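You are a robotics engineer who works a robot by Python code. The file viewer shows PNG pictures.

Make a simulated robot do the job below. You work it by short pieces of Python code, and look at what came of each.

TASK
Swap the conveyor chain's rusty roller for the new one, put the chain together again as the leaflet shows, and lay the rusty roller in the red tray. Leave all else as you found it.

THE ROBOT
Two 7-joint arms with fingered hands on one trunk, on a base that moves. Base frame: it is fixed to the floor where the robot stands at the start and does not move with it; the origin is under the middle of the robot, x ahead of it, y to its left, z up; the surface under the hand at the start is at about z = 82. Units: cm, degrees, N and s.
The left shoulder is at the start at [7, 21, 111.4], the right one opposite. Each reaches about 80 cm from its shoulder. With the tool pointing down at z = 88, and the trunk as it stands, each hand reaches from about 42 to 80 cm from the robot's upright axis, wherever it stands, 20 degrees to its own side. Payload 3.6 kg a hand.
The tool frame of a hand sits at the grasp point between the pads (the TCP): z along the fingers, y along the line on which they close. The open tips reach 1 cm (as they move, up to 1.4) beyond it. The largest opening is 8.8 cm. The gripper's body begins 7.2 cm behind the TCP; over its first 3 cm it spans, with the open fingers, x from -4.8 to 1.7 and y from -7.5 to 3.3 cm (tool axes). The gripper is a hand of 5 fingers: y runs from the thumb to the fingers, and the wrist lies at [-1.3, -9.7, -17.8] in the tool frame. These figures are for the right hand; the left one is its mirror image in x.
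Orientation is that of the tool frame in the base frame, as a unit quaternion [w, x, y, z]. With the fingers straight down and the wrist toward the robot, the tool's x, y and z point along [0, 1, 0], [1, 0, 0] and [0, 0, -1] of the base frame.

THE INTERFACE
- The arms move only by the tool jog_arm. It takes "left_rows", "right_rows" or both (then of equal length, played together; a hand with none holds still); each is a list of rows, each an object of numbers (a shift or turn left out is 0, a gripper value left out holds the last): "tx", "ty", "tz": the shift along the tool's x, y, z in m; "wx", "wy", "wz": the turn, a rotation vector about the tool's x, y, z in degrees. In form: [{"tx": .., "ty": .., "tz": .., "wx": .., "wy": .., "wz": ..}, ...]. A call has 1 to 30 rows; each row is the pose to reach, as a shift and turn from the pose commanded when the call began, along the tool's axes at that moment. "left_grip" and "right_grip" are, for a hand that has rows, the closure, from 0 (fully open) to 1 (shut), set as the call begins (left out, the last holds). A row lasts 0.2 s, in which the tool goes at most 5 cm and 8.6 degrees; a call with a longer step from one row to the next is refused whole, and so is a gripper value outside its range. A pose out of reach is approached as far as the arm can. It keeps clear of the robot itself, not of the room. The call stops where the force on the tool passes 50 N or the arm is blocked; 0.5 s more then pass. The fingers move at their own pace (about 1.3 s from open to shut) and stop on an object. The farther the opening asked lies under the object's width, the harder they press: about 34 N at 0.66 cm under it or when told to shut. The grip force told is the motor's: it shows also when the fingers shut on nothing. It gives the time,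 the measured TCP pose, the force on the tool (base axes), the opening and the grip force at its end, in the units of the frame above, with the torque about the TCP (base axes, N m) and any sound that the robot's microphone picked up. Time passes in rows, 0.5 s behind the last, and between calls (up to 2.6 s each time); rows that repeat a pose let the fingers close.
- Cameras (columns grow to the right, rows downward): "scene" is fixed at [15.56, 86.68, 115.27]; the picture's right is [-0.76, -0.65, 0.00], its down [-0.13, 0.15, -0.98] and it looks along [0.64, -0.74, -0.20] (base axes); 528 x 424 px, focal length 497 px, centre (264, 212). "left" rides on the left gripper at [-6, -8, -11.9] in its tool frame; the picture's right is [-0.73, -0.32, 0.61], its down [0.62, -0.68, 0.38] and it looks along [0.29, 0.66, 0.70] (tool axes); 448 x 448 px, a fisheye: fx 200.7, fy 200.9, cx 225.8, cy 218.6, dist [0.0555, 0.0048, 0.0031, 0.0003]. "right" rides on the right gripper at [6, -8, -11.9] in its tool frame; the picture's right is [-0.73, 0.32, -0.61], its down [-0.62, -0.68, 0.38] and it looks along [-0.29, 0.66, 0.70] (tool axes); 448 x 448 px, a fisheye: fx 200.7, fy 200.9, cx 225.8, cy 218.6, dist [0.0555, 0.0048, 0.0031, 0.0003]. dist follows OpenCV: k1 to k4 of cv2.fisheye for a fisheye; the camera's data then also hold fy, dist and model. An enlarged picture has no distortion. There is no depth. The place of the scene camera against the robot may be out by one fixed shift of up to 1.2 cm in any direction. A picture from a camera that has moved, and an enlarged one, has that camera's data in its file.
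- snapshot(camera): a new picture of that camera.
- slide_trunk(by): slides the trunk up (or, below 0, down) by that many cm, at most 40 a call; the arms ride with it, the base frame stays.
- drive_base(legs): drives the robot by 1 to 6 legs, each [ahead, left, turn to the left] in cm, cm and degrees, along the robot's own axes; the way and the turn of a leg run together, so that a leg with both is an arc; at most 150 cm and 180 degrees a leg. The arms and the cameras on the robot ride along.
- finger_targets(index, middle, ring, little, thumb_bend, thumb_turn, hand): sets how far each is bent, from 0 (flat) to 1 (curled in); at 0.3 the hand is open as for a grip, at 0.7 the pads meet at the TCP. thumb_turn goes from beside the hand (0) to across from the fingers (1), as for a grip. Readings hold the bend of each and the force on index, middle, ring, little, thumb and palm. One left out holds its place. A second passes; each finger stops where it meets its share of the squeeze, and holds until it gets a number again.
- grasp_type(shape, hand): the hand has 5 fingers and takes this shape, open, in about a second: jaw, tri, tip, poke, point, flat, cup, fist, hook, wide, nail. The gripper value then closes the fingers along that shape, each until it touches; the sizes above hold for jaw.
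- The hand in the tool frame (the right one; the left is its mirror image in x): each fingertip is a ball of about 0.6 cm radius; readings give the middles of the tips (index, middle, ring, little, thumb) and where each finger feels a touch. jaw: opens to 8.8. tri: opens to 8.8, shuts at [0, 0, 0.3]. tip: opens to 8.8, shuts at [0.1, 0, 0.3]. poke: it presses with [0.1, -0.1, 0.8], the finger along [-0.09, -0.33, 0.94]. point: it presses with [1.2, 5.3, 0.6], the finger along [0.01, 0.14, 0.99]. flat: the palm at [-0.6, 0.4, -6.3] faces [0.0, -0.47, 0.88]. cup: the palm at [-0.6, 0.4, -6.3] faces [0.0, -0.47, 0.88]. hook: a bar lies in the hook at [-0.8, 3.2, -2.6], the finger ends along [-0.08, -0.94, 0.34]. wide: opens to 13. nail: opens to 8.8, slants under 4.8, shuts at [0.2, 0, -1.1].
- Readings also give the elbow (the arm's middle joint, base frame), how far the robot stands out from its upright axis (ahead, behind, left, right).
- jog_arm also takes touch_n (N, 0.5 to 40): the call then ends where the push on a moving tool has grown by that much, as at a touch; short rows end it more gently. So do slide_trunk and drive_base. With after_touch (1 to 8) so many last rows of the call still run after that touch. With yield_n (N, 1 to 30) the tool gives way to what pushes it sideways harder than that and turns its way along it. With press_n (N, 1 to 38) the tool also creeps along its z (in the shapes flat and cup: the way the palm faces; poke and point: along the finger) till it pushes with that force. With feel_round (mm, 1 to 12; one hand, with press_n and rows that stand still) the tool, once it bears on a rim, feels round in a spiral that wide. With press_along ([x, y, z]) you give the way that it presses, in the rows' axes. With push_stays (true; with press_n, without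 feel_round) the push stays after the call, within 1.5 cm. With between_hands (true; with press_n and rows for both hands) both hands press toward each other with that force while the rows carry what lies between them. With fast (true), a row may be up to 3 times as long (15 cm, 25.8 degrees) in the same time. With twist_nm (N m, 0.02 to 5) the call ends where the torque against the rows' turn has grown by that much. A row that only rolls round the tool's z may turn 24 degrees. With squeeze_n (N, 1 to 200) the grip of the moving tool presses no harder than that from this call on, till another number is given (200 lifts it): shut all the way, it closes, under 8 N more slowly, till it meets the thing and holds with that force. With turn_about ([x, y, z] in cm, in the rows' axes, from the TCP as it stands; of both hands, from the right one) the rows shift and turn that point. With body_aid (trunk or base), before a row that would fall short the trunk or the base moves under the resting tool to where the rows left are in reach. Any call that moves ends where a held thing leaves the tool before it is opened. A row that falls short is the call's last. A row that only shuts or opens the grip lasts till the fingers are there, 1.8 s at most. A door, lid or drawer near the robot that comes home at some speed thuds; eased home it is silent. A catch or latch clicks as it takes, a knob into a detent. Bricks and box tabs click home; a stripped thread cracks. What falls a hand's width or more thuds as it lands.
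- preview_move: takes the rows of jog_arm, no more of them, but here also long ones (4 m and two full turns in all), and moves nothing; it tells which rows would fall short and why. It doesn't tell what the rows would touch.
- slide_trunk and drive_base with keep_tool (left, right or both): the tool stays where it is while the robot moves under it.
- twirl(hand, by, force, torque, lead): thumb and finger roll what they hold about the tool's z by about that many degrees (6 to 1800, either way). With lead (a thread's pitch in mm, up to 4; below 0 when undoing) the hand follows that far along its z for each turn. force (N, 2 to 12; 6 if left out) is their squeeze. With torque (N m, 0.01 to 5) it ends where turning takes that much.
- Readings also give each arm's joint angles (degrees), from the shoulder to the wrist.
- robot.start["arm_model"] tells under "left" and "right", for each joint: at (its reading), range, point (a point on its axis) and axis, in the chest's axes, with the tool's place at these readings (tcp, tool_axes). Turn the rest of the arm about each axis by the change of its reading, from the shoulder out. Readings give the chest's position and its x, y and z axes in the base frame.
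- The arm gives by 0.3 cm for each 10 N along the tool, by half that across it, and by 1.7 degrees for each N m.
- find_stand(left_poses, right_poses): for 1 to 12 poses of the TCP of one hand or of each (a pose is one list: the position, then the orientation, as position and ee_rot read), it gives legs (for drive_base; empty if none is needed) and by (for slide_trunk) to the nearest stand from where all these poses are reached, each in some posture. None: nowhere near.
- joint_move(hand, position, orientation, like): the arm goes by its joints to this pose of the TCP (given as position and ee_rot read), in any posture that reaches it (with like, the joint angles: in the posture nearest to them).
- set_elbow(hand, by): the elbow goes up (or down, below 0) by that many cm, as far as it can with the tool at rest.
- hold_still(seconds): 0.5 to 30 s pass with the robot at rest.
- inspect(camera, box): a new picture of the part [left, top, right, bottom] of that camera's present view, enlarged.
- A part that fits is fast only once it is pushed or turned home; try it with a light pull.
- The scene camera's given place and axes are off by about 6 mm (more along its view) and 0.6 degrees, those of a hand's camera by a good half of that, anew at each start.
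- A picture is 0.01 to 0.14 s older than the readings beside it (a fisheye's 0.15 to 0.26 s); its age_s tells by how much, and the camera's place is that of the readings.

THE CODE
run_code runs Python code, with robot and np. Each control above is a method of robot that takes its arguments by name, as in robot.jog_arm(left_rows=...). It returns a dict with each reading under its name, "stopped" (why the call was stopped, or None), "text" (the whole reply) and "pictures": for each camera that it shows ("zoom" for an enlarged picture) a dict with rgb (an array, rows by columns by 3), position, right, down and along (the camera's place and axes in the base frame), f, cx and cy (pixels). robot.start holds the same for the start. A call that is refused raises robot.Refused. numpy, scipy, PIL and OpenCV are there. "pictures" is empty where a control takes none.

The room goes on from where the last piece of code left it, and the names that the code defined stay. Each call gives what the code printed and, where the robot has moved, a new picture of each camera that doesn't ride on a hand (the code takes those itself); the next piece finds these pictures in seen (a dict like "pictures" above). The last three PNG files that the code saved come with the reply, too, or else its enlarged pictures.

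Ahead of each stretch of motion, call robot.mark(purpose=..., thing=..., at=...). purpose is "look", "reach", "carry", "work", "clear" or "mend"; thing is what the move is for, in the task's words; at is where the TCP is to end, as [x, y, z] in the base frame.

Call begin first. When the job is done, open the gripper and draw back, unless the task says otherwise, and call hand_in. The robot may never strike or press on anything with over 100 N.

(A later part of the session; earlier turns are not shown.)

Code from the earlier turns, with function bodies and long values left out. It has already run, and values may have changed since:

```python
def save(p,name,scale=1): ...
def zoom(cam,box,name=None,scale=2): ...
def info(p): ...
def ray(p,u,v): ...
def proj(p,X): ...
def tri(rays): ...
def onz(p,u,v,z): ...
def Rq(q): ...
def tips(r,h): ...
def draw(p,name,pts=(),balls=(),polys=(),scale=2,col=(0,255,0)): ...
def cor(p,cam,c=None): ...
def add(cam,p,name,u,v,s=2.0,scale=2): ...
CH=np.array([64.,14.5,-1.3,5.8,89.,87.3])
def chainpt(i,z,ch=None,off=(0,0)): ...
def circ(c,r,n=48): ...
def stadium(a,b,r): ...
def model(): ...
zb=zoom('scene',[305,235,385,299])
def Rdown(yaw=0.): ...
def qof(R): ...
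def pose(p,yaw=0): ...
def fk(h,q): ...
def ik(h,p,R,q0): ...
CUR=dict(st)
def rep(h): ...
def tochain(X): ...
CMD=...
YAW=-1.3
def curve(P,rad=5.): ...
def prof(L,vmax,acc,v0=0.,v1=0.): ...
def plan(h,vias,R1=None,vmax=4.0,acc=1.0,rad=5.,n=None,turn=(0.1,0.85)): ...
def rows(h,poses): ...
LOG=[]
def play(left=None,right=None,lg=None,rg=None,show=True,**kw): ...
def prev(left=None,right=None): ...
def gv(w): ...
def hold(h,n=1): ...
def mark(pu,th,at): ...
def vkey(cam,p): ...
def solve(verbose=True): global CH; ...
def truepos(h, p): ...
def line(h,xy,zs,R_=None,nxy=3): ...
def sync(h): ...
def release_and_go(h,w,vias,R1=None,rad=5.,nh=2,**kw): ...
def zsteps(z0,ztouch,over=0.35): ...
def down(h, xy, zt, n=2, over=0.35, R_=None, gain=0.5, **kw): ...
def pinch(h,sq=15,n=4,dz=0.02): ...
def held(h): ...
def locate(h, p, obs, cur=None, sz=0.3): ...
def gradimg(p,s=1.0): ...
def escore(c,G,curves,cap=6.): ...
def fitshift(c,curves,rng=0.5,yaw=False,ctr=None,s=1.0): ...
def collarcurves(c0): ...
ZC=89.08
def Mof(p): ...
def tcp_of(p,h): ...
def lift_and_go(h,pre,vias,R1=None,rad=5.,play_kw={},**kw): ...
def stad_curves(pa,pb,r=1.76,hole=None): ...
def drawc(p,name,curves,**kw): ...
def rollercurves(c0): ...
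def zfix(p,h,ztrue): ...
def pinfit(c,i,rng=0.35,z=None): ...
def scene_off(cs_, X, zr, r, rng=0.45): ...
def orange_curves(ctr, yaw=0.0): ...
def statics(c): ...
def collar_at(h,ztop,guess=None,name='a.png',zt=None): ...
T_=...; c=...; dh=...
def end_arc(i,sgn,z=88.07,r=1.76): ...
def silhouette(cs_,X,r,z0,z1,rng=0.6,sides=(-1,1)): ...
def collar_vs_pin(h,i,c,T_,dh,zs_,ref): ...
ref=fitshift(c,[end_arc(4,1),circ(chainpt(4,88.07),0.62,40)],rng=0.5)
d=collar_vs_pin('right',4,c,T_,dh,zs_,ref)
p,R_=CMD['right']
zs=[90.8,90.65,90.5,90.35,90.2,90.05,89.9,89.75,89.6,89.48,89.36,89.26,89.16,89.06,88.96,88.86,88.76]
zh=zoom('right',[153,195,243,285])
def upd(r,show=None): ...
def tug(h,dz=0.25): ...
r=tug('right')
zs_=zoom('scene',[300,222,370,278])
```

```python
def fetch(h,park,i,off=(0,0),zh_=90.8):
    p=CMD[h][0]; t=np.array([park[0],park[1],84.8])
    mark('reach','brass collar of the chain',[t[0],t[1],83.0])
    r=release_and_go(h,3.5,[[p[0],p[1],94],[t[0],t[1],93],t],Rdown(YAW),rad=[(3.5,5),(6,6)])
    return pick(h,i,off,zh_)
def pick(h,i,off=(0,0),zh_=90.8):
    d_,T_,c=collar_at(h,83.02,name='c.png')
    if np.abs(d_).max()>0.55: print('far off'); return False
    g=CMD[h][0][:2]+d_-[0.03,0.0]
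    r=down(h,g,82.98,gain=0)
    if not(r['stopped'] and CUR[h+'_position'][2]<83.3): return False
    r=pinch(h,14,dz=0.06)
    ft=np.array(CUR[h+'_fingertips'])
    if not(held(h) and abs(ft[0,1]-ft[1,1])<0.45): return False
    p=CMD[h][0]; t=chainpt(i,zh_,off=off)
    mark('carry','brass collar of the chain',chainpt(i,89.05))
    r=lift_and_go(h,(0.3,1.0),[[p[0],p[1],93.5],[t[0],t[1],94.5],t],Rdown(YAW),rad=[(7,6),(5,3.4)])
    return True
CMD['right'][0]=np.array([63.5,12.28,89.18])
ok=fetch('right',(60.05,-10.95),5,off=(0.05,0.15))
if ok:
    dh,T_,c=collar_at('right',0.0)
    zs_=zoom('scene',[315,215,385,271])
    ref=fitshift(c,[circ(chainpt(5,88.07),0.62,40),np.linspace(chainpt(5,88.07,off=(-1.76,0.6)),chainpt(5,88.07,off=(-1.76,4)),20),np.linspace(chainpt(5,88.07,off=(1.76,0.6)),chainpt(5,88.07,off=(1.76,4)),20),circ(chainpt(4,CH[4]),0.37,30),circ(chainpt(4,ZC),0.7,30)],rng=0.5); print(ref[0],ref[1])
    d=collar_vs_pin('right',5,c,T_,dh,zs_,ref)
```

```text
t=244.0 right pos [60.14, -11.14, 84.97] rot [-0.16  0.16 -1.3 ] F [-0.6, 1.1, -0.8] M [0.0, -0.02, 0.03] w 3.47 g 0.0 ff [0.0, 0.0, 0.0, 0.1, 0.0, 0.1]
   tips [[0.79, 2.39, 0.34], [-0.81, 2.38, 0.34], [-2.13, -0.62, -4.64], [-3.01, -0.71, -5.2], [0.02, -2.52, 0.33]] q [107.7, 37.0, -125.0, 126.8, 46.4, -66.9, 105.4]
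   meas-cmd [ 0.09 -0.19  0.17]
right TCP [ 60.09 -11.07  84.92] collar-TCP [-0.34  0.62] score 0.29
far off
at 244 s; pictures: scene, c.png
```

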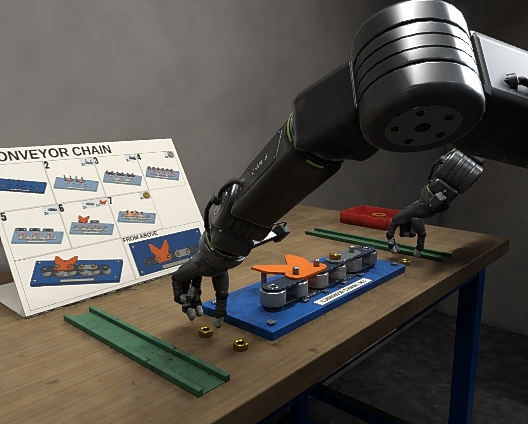

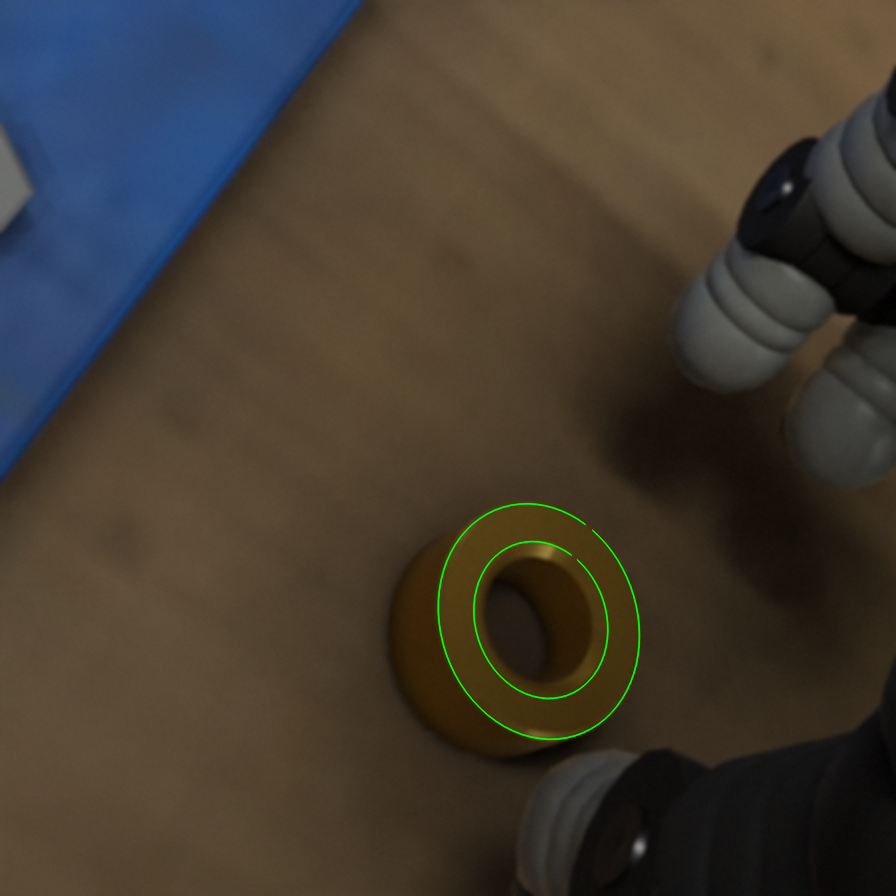

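```python
def pick(h,i,off=(0,0),zh_=90.8):
    d_,T_,c=collar_at(h,83.02,name='c.png')
    if np.abs(d_).max()>0.75: print('far off'); return False
    g=CMD[h][0][:2]+d_-[0.03,0.0]
    r=down(h,g,82.95,gain=0,over=0.45)
    if not(r['stopped'] and CUR[h+'_position'][2]<83.3): return False
    r=pinch(h,14,dz=0.06)
    ft=np.array(CUR[h+'_fingertips'])
    if not(held(h) and abs(ft[0,1]-ft[1,1])<0.45): return False
    CMD[h][0][:2]=0.3*CMD[h][0][:2]+0.7*np.array(CUR[h+'_position'][:2])
    p=CMD[h][0]; t=chainpt(i,zh_,off=off)
    mark('carry','brass collar of the chain',chainpt(i,89.05))
    r=lift_and_go(h,(0.3,1.0),[[p[0],p[1],93.5],[t[0],t[1],94.5],t],Rdown(YAW),rad=[(7,6),(5,3.4)])
    return True
ok=pick('right',5,off=(0.08,0.15))
if ok:
    dh,T_,c=collar_at('right',0.0)
    zs_=zoom('scene',[315,215,385,271])
    ref=fitshift(c,[circ(chainpt(5,88.07),0.62,40),np.linspace(chainpt(5,88.07,off=(-1.76,0.6)),chainpt(5,88.07,off=(-1.76,4)),20),np.linspace(chainpt(5,88.07,off=(1.76,0.6)),chainpt(5,88.07,off=(1.76,4)),20)],rng=0.5); print(ref[0],ref[1])
    d=collar_vs_pin('right',5,c,T_,dh,zs_,ref)
```

```text
right TCP [ 60.09 -11.07  84.92] collar-TCP [-0.34  0.62] score 0.29
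STOPPED: stopped in row 10 (right hand): the force on the tool changed by as much as was asked; the
  resync right wanted [ 59.68 -10.33  82.49]
t=246.4 right pos [59.69, -10.38, 83.02] rot [-0.16  0.16 -1.46] F [-0.5, -0.2, -0.8] M [-0.02, -0.02, 0.03] w 3.47 g 0.0 ff [0.1, 0.0, 0.0, 0.0, 0.0, 0.0]
   tips [[0.71, 2.38, 0.45], [-0.7, 2.4, 0.3], [-2.13, -0.62, -4.64], [-3.01, -0.71, -5.2], [0.02, -2.52, 0.33]] q [104.6, 34.8, -125.9, 126.0, 42.9, -67.4, 108.7]
   meas-cmd [ 0.01 -0.05  0.  ]
>> left_mean force: [0.01, -0.17, -0.21]
>> right_mean force: [0.12, 0.13, 0.2]
t=248.4 right pos [59.68, -10.38, 83.04] rot [-0.16  0.16 -1.3 ] F [-0.1, -0.4, 0.4] M [0.02, 0.01, 0.04] w 1.26 g 9.8 ff [3.6, 6.6, 0.0, 0.0, 7.9, 0.1]
   tips [[0.76, 0.79, 0.28], [-0.83, 1.36, 0.38], [-2.14, -0.58, -5.15], [-2.95, -0.72, -5.8], [-0.02, -1.38, 0.29]] q [104.7, 34.8, -125.9, 126.0, 43.0, -67.4, 108.7]
   meas-cmd [ 0.   -0.05 -0.04]
at 248 s; pictures: scene, c.png
```

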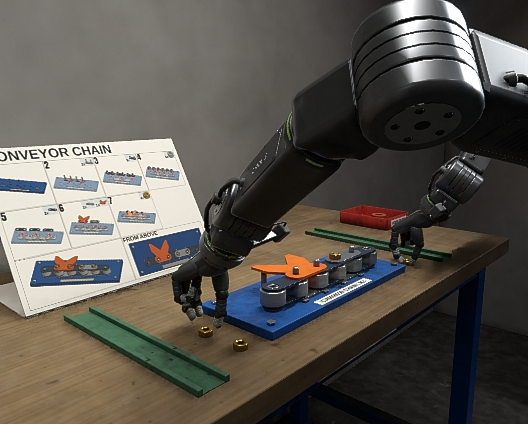

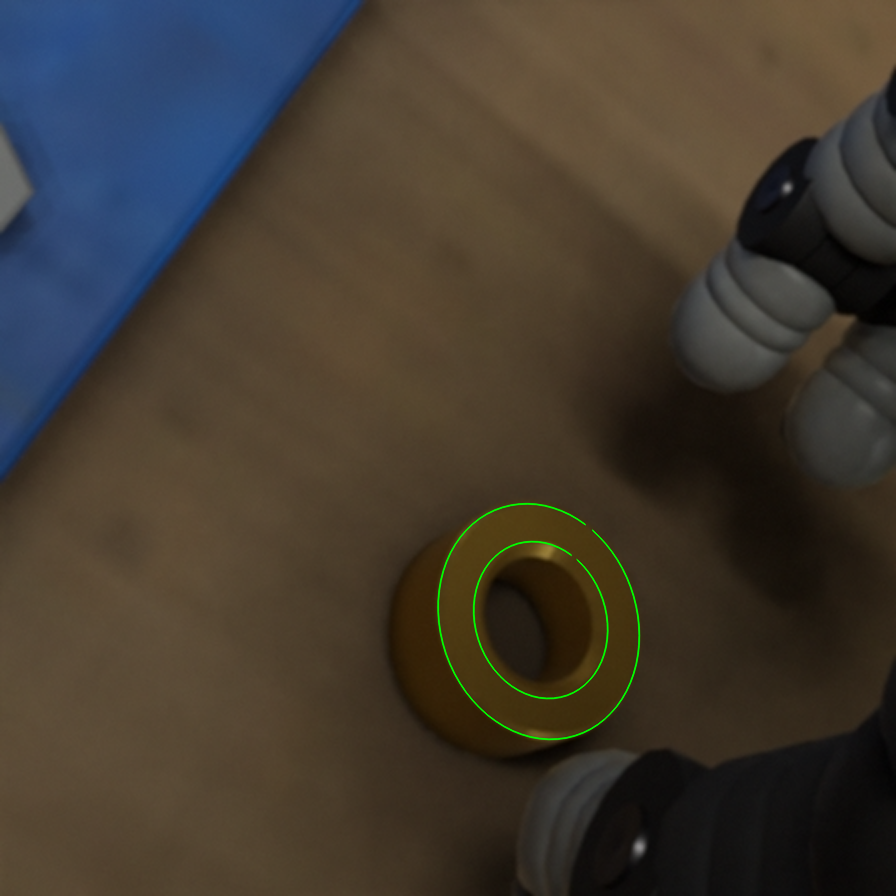

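```python
dh,T_,c=collar_at('right',0.0)
zs_=zoom('scene',[372,225,442,281]); save(zs_,'b.png',2)
```

```text
right TCP [ 59.77 -10.41  83.15] collar-TCP [-0.11 -0.32] score 0.19
at 248 s; pictures: a.png, b.png
```

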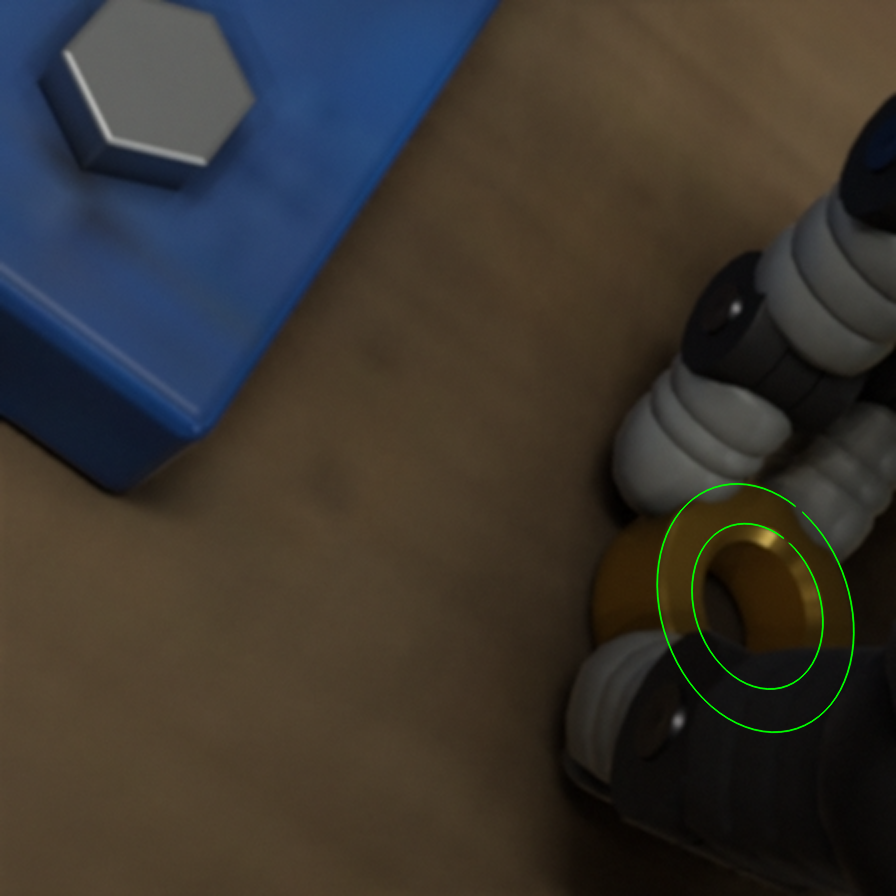

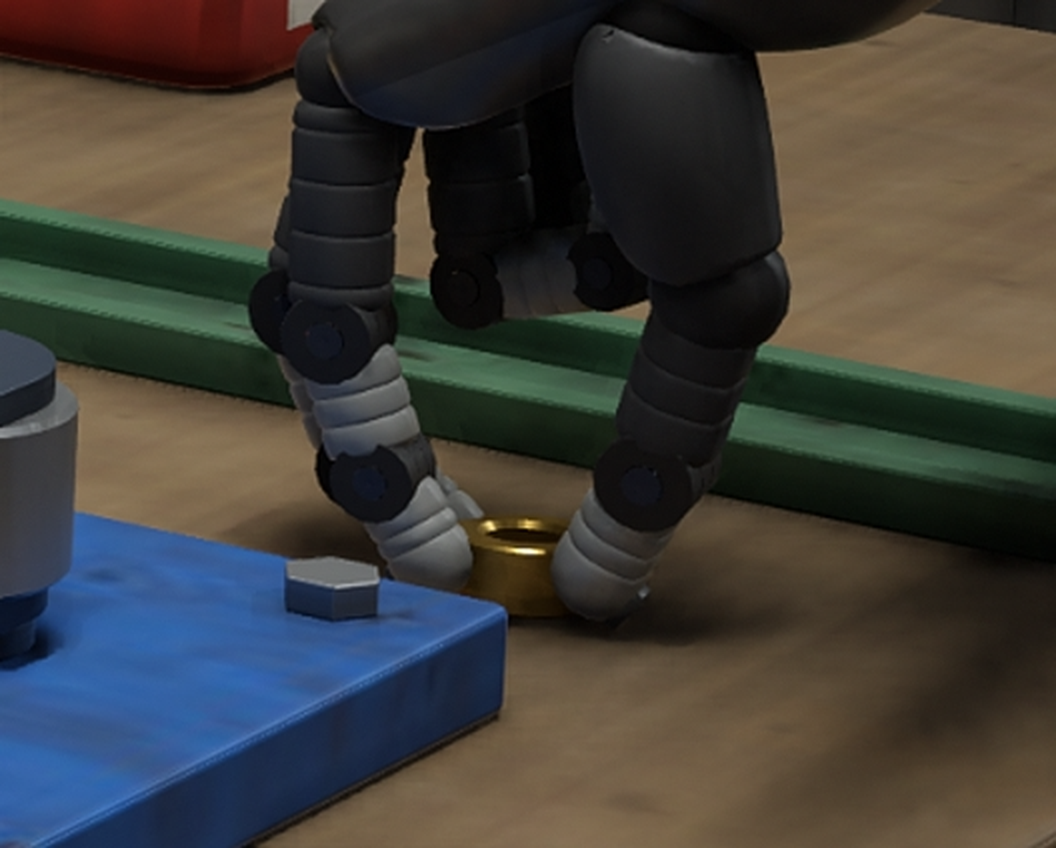

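```python
p=CMD['right'][0]; t=chainpt(5,90.8,off=(0.1,0.42))
mark('carry','brass collar of the chain',[t[0],t[1],89.05])
r=lift_and_go('right',(0.3,1.0),[[p[0],p[1],93.5],[t[0],t[1],94.5],t],Rdown(YAW),rad=[(7,6),(5,3.4)])
dh,T_,c=collar_at('right',0.0)
zs_=zoom('scene',[315,215,385,271])
ref=fitshift(c,[circ(chainpt(5,88.07),0.62,40),np.linspace(chainpt(5,88.07,off=(-1.76,0.6)),chainpt(5,88.07,off=(-1.76,4)),20),np.linspace(chainpt(5,88.07,off=(1.76,0.6)),chainpt(5,88.07,off=(1.76,4)),20)],rng=0.5); print(ref[0],ref[1])
d=collar_vs_pin('right',5,c,T_,dh,zs_,ref)
```

```text
t=251.8 right pos [63.59, 6.64, 90.78] rot [-0.16  0.16 -1.46] F [-0.1, -1.1, 0.0] M [-0.03, -0.01, 0.01] w 1.24 g 9.6 ff [2.8, 7.9, 0.0, 0.1, 7.9, 0.0]
   tips [[0.76, 0.79, 0.28], [-0.83, 1.36, 0.38], [-2.03, -0.41, -5.51], [-3.11, -0.46, -5.9], [-0.02, -1.38, 0.29]] q [111.5, 4.8, -115.4, 101.0, 68.5, -68.8, 105.0]
   meas-cmd [ 0.12  0.03 -0.02]
right TCP [63.43  6.6  90.79] collar-TCP [ 0.24 -0.27] score 0.17
[-0.17305962  0.16541874] 0.3834906744034482
hand says [-0.48  0.03] scene says -0.08 along [-0.86 -0.51] dz 0.1 => move [ 0.04 -0.1 ]
at 252 s; pictures: scene, b.png, a.png
```

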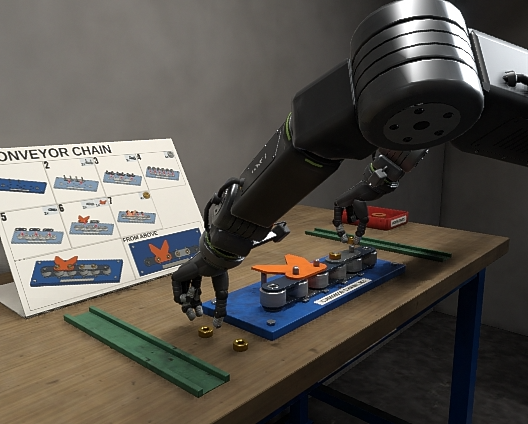

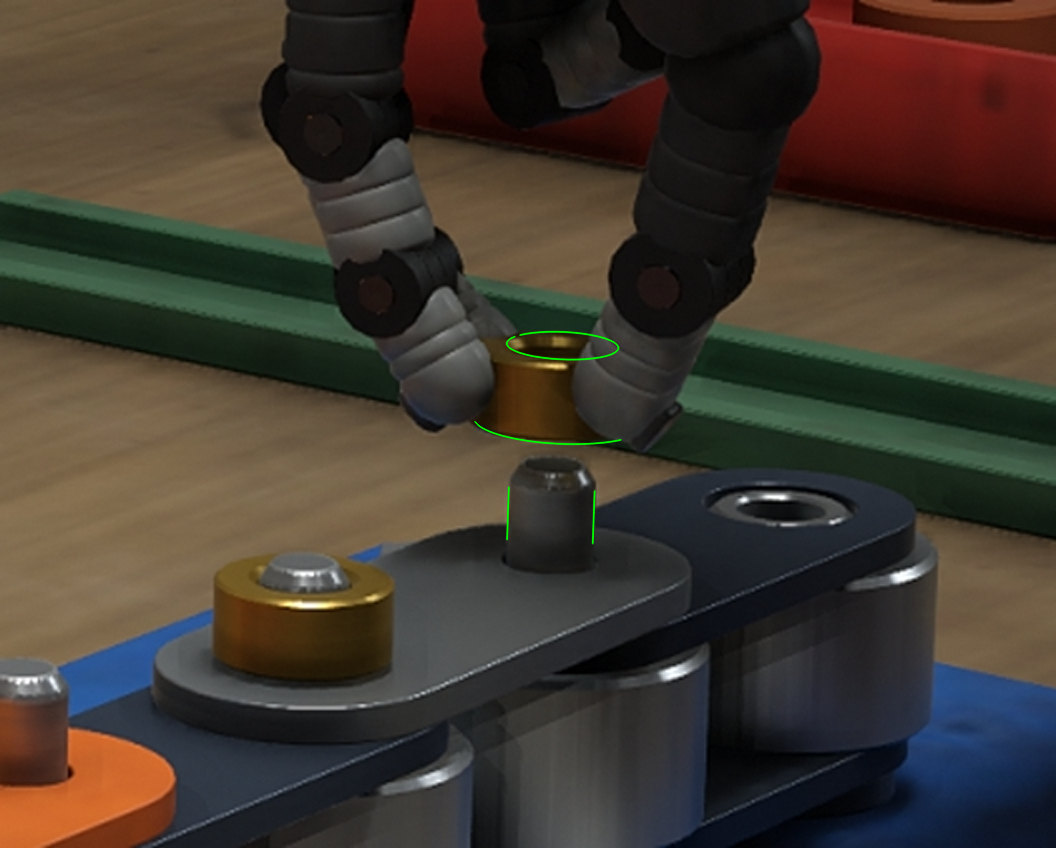

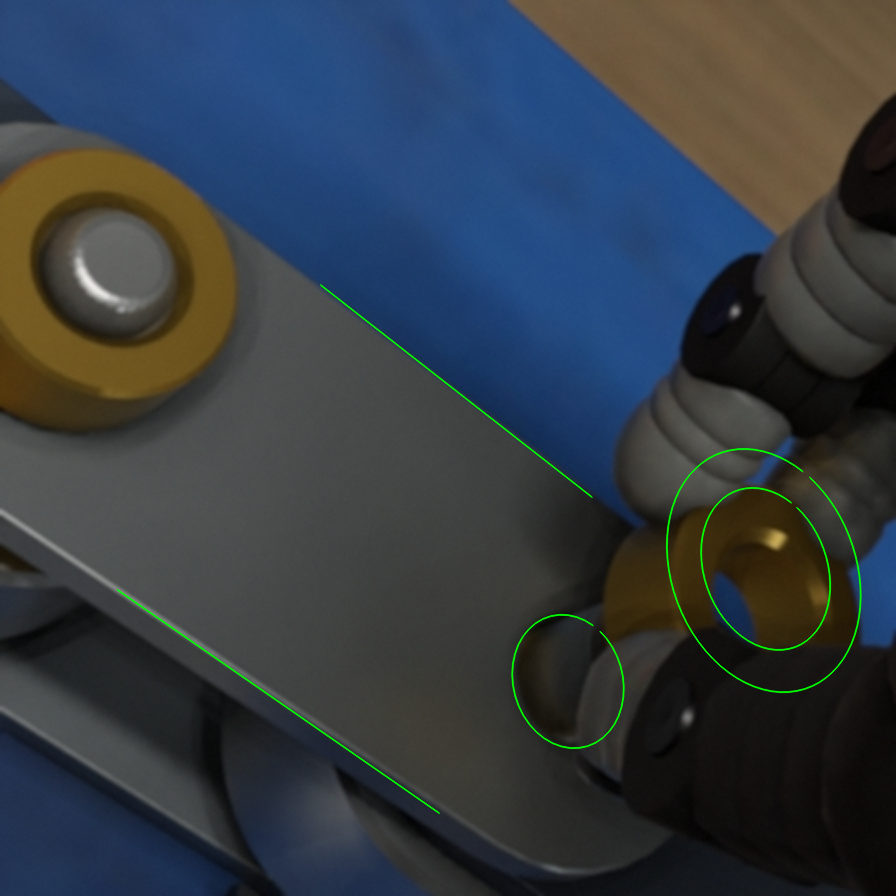

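```python
dh2=np.array([-0.09,-0.39]); x4,sc,_=fitshift(c,collarcurves(chainpt(4,ZC)),rng=0.4); print(x4.round(2),sc)
d=collar_vs_pin('right',5,c,T_,dh2,zs_,ref)
def seat(h,d,n=6):
    p,R_=CMD[h]
    zs=[z for z in [90.65,90.5,90.35,90.2,90.05,89.9,89.75,89.6,89.48,89.36,89.26,89.16,89.06,88.96,88.86,88.76,88.66,88.56] if z<p[2]-0.05]
    return play(**{h:line(h,p[:2]+d,zs,nxy=2)},touch_n=n)
r=seat('right',np.array([0.05,-0.02]))
zh=zoom('right',[153,195,243,285]); save(zh,'a.png',2)
zs_=zoom('scene',[315,215,385,271]); save(zs_,'b.png',2)
```

```text
[-0.17  0.03] 0.4904105841533881
hand says [-0.15  0.15] scene says -0.08 along [-0.86 -0.51] dz 0.1 => move [-0.01  0.12]
STOPPED: stopped in row 18 (right hand): the force on the tool changed by as much as was asked; the
  resync right wanted [63.52  6.59 88.56]
t=255.9 right pos [63.65, 6.75, 89.1] rot [-0.16  0.16 -1.46] F [-1.5, 1.8, 0.9] M [-0.02, -0.05, -0.01] w 1.17 g 14.2 ff [3.4, 9.8, 0.0, 0.0, 12.8, 0.1]
   tips [[0.66, 0.77, 0.3], [-0.81, 1.3, 0.31], [-2.03, -0.41, -5.51], [-3.11, -0.46, -5.9], [0.08, -1.31, 0.2]] q [109.3, 4.3, -116.5, 100.6, 66.1, -68.4, 106.3]
   meas-cmd [0.13 0.16 0.  ]
at 256 s; pictures: scene, a.png, b.png
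```

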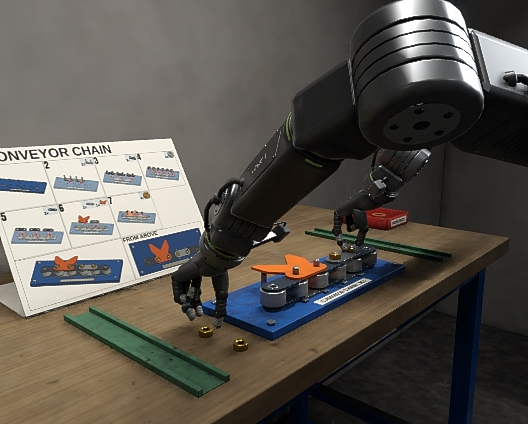

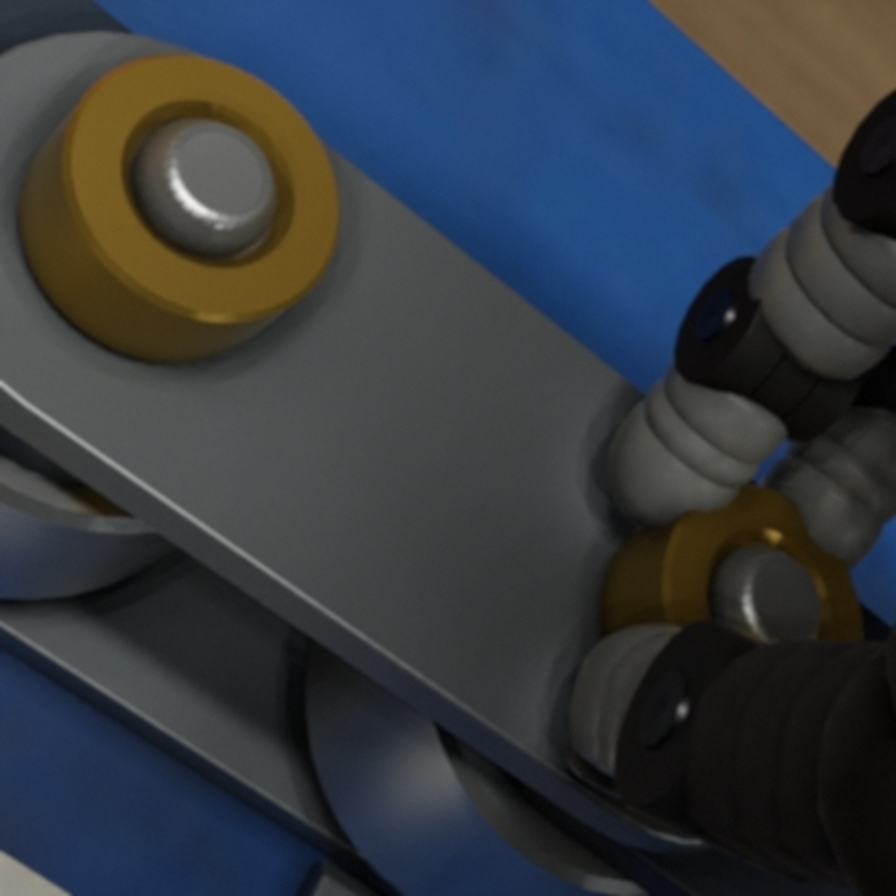

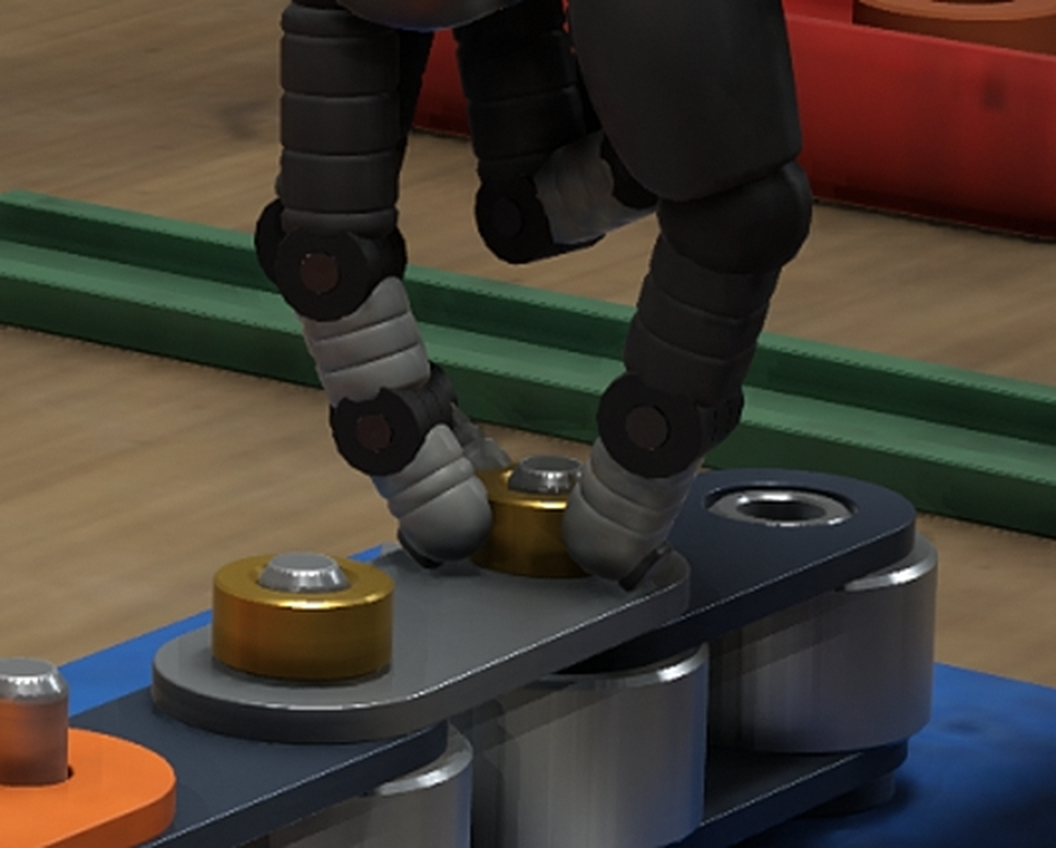

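```python
print(r['text'][-420:])
mark('work','brass collar of the chain',CMD['right'][0]-[0,0,0.1])
r=play(right=hold('right',5),press_n=12)
print(r['text'][-500:])
zh=zoom('right',[153,195,243,285]); save(zh,'a.png',2)
zs_=zoom('scene',[315,215,385,271]); save(zs_,'b.png',2)
```

```text
of: [50.0, -60.0]
trunk travel left (down, up): [-64.0, 30.0]
robot x, y, heading: [13.46, -0.12, -0.1]
stands out: [59.6, 26.7, 55.5, 27.5]
chest position: [13.54, 0.23, 110.39]
chest axes: [[1.0, 0.0, -0.0024], [0.0, 1.0, -0.0021], [0.0024, 0.0021, 1.0]]
stopped in row 18 (right hand): the force on the tool changed by as much as was asked; the commanded pose now lies on the row's line, as far along as the tool got
>> left_mean force: [-0.15, 0.08, -0.13]
>> right_mean force: [-0.91, 2.76, 10.72]
  resync right wanted [63.52  6.59 89.1 ]
t=257.1 right pos [63.65, 6.75, 89.07] rot [-0.08  0.08 -1.46] F [-0.7, 2.1, 12.5] M [0.01, 0.07, -0.06] w 1.17 g 14.2 ff [6.5, 11.8, 0.0, 0.0, 19.9, 0.0]
   tips [[0.66, 0.77, 0.3], [-0.81, 1.3, 0.31], [-2.03, -0.41, -5.51], [-3.11, -0.46, -5.9], [0.06, -1.26, 0.17]] q [109.1, 4.4, -116.5, 100.5, 65.8, -68.3, 106.4]
   meas-cmd [0. 0. 0.]
 -1.26, 0.17]]
right_touch: [[0.36, 0.6, 0.63], [-0.71, 0.95, 0.34], -, -, [-0.06, -1.17, 0.39]]
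right_joint angles: [109.1, 4.4, -116.5, 100.5, 65.8, -68.3, 106.4]
right_elbow: [49.93, -20.58, 119.58]
right joints allow a turn about the tool's z of: [60.0, -60.0]
trunk travel left (down, up): [-64.0, 30.0]
robot x, y, heading: [13.46, -0.12, -0.1]
stands out: [59.5, 26.7, 55.4, 27.6]
chest position: [13.55, 0.11, 110.5]
chest axes: [[1.0, 0.0, -0.0011], [0.0, 1.0, -0.002], [0.0011, 0.002, 1.0]]
at 257 s; pictures: scene, a.png, b.png
```

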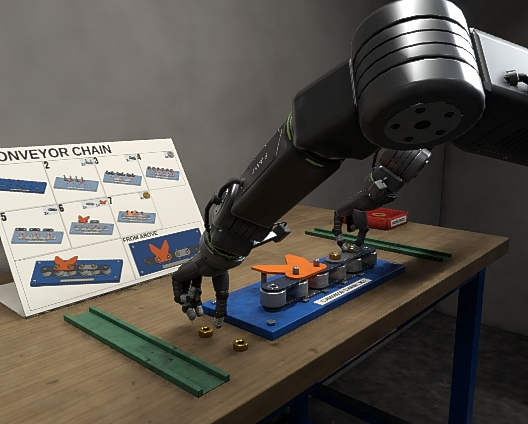

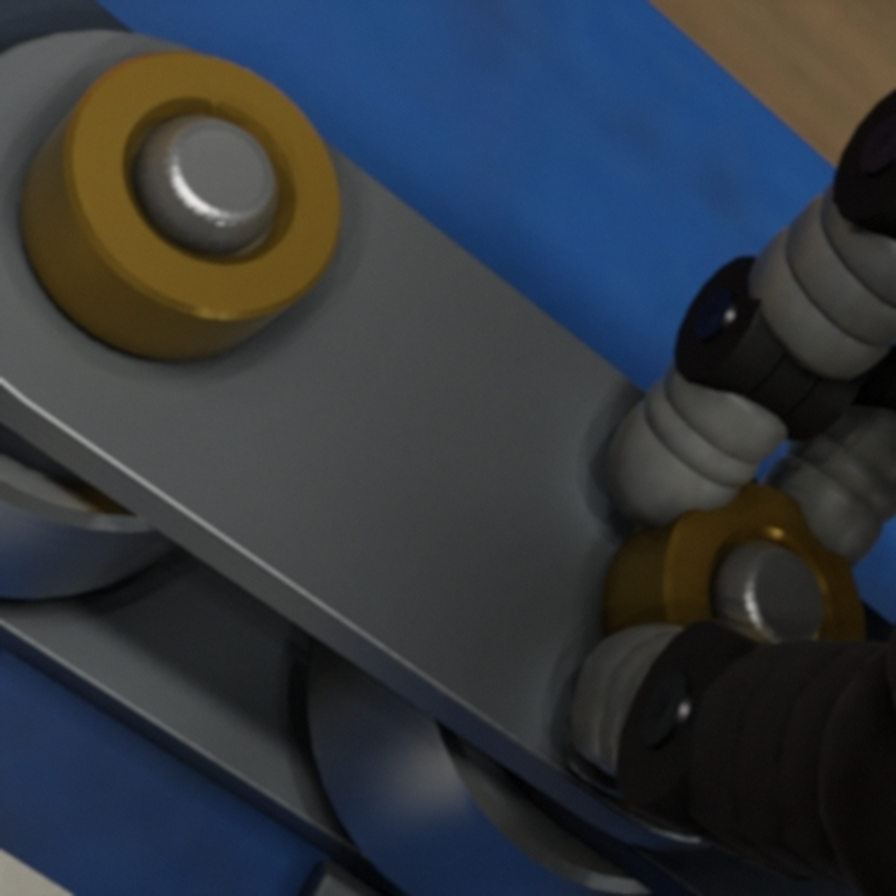

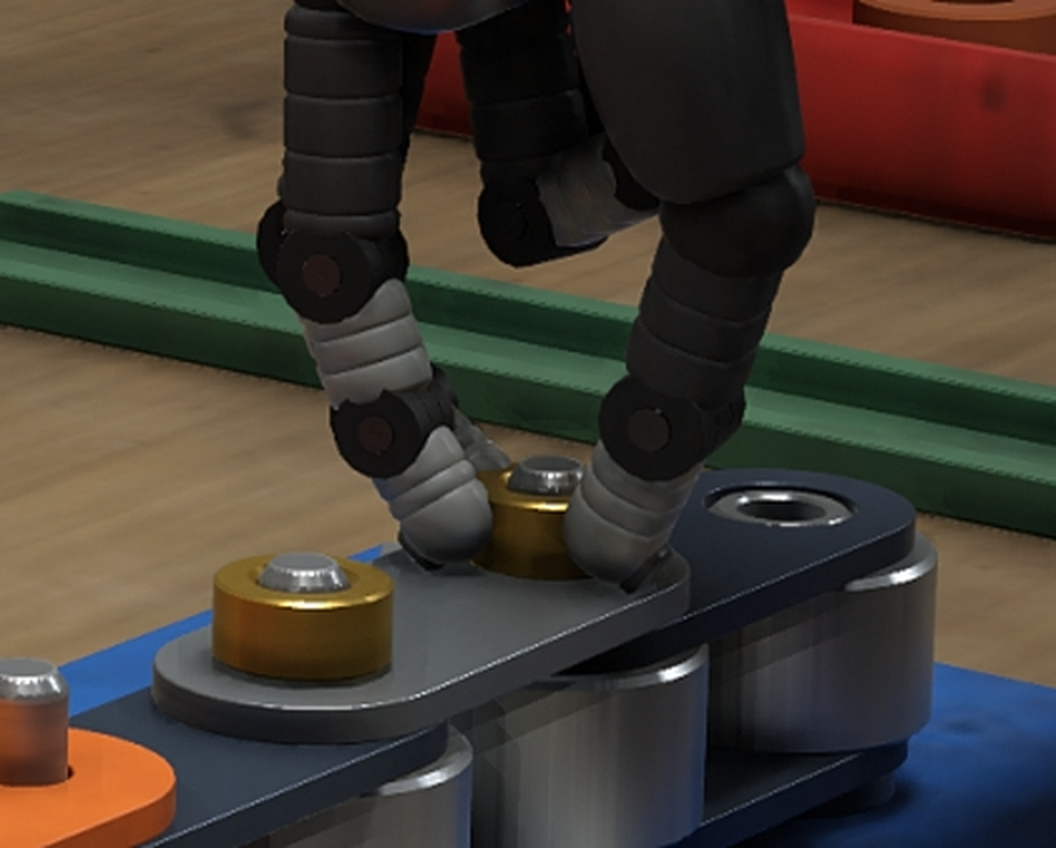

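```python
r=tug('right',0.32)
print([l for l in r['text'].split('\n') if 'touch' in l])
zs_=zoom('scene',[315,215,385,271]); save(zs_,'b.png',2)
```

```text
>> left_mean force: [0.13, 0.06, 0.11]
>> right_mean force: [-1.15, 6.34, 3.99]
>> heard: snap
t=258.4 right pos [63.51, 6.81, 88.97] rot [-0.08  0.08 -1.3 ] F [-0.3, 6.2, 2.8] M [-0.03, -0.02, 0.02] w 1.06 g 14.2 ff [3.2, 8.4, 0.1, 0.1, 14.5, 0.1]
   tips [[0.65, 0.29, 0.23], [-0.94, 1.17, 0.27], [-2.11, -0.38, -5.67], [-3.11, -0.46, -5.9], [-0.08, -1.21, 0.25]] q [109.1, 4.5, -116.4, 100.7, 65.7, -68.3, 106.3]
   meas-cmd [-0.14  0.06 -0.42]
['right_touch: [[0.36, 0.29, 0.25], [-0.68, 0.95, 0.82], -, -, [-0.01, -1.18, 0.15]]']
at 258 s; pictures: scene, b.png
```

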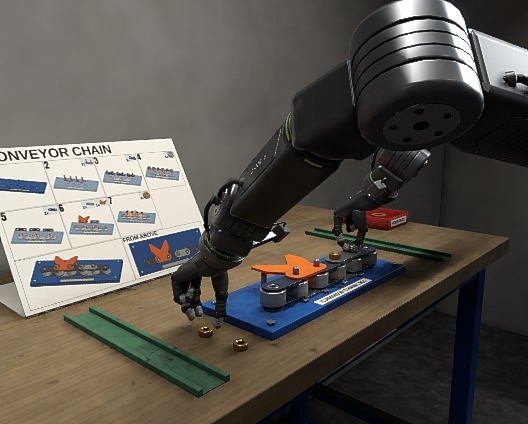

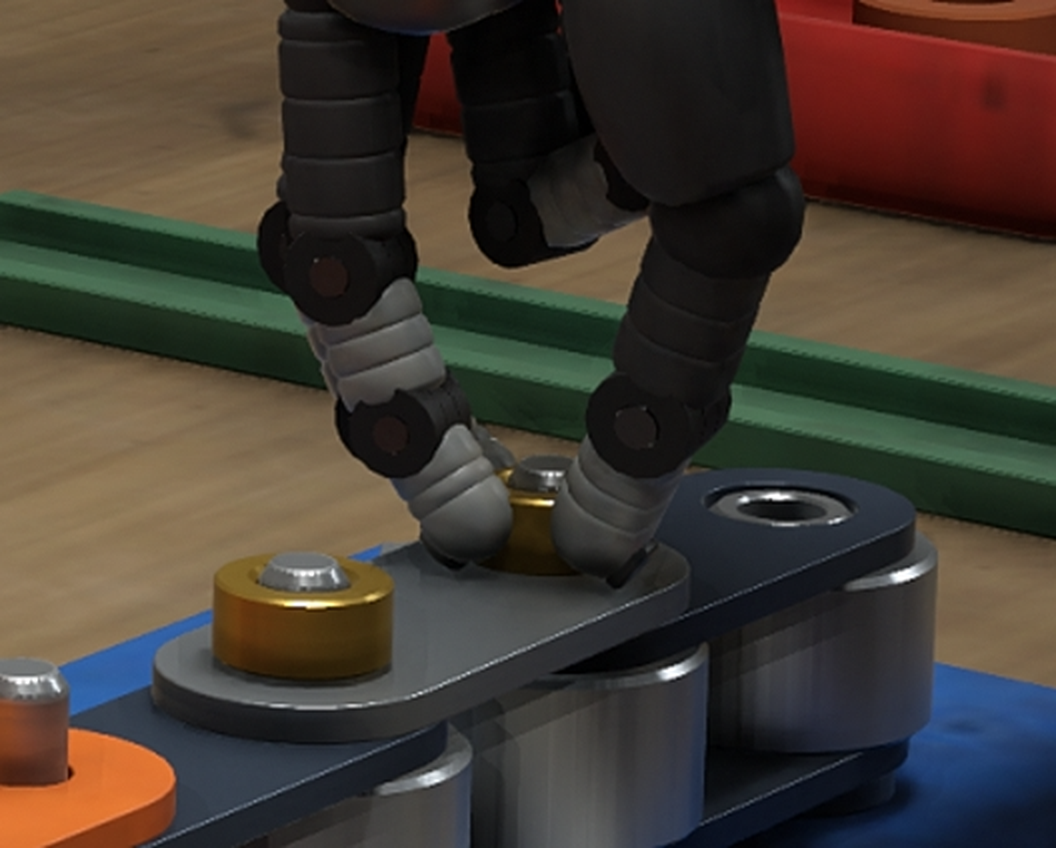

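```python
CMD['right']=[np.array([63.52,6.7,88.95]),Rdown(YAW)]
p,R_=CMD['right']
mark('clear','brass collar of the chain',[57,-16,100])
pl=[(p+[0,0,0.05],R_),(p+[0,0,0.12],R_),(p+[0,0,0.2],R_)]
sv=CMD['right']; CMD['right']=[pl[-1][0],R_]; pl+=plan('right',[[p[0],p[1],96],[57,-16,100]],Rdown(0),rad=[(4,7)]); CMD['right']=sv
r=play(right=pl,rg=gv(4.2))
zb2=zoom('scene',[305,235,385,299]); save(zb2,'a.png',2); save(zb,'b.png',2)
d_,T_,c=collar_at('left',83.02,name='c.png')
```

```text
t=263.5 right pos [57.11, -16.1, 99.84] rot [-0.08  0.08 -0.24] F [0.5, -0.4, 0.6] M [0.03, -0.03, 0.0] w 4.28 g 0.1 ff [0.0, 0.0, 0.1, 0.0, 0.0, 0.1]
   tips [[0.71, 2.73, 0.24], [-0.76, 2.75, 0.45], [-2.12, -0.62, -4.63], [-3.06, -0.68, -5.16], [-0.01, -2.78, 0.32]] q [134.2, 52.4, -122.2, 135.3, 73.7, -68.7, 84.8]
   meas-cmd [ 0.11 -0.1  -0.16]
left TCP [67.48 40.73 84.96] collar-TCP [0.02 0.08] score 0.32
at 263 s; pictures: scene, a.png, b.png, c.png
```

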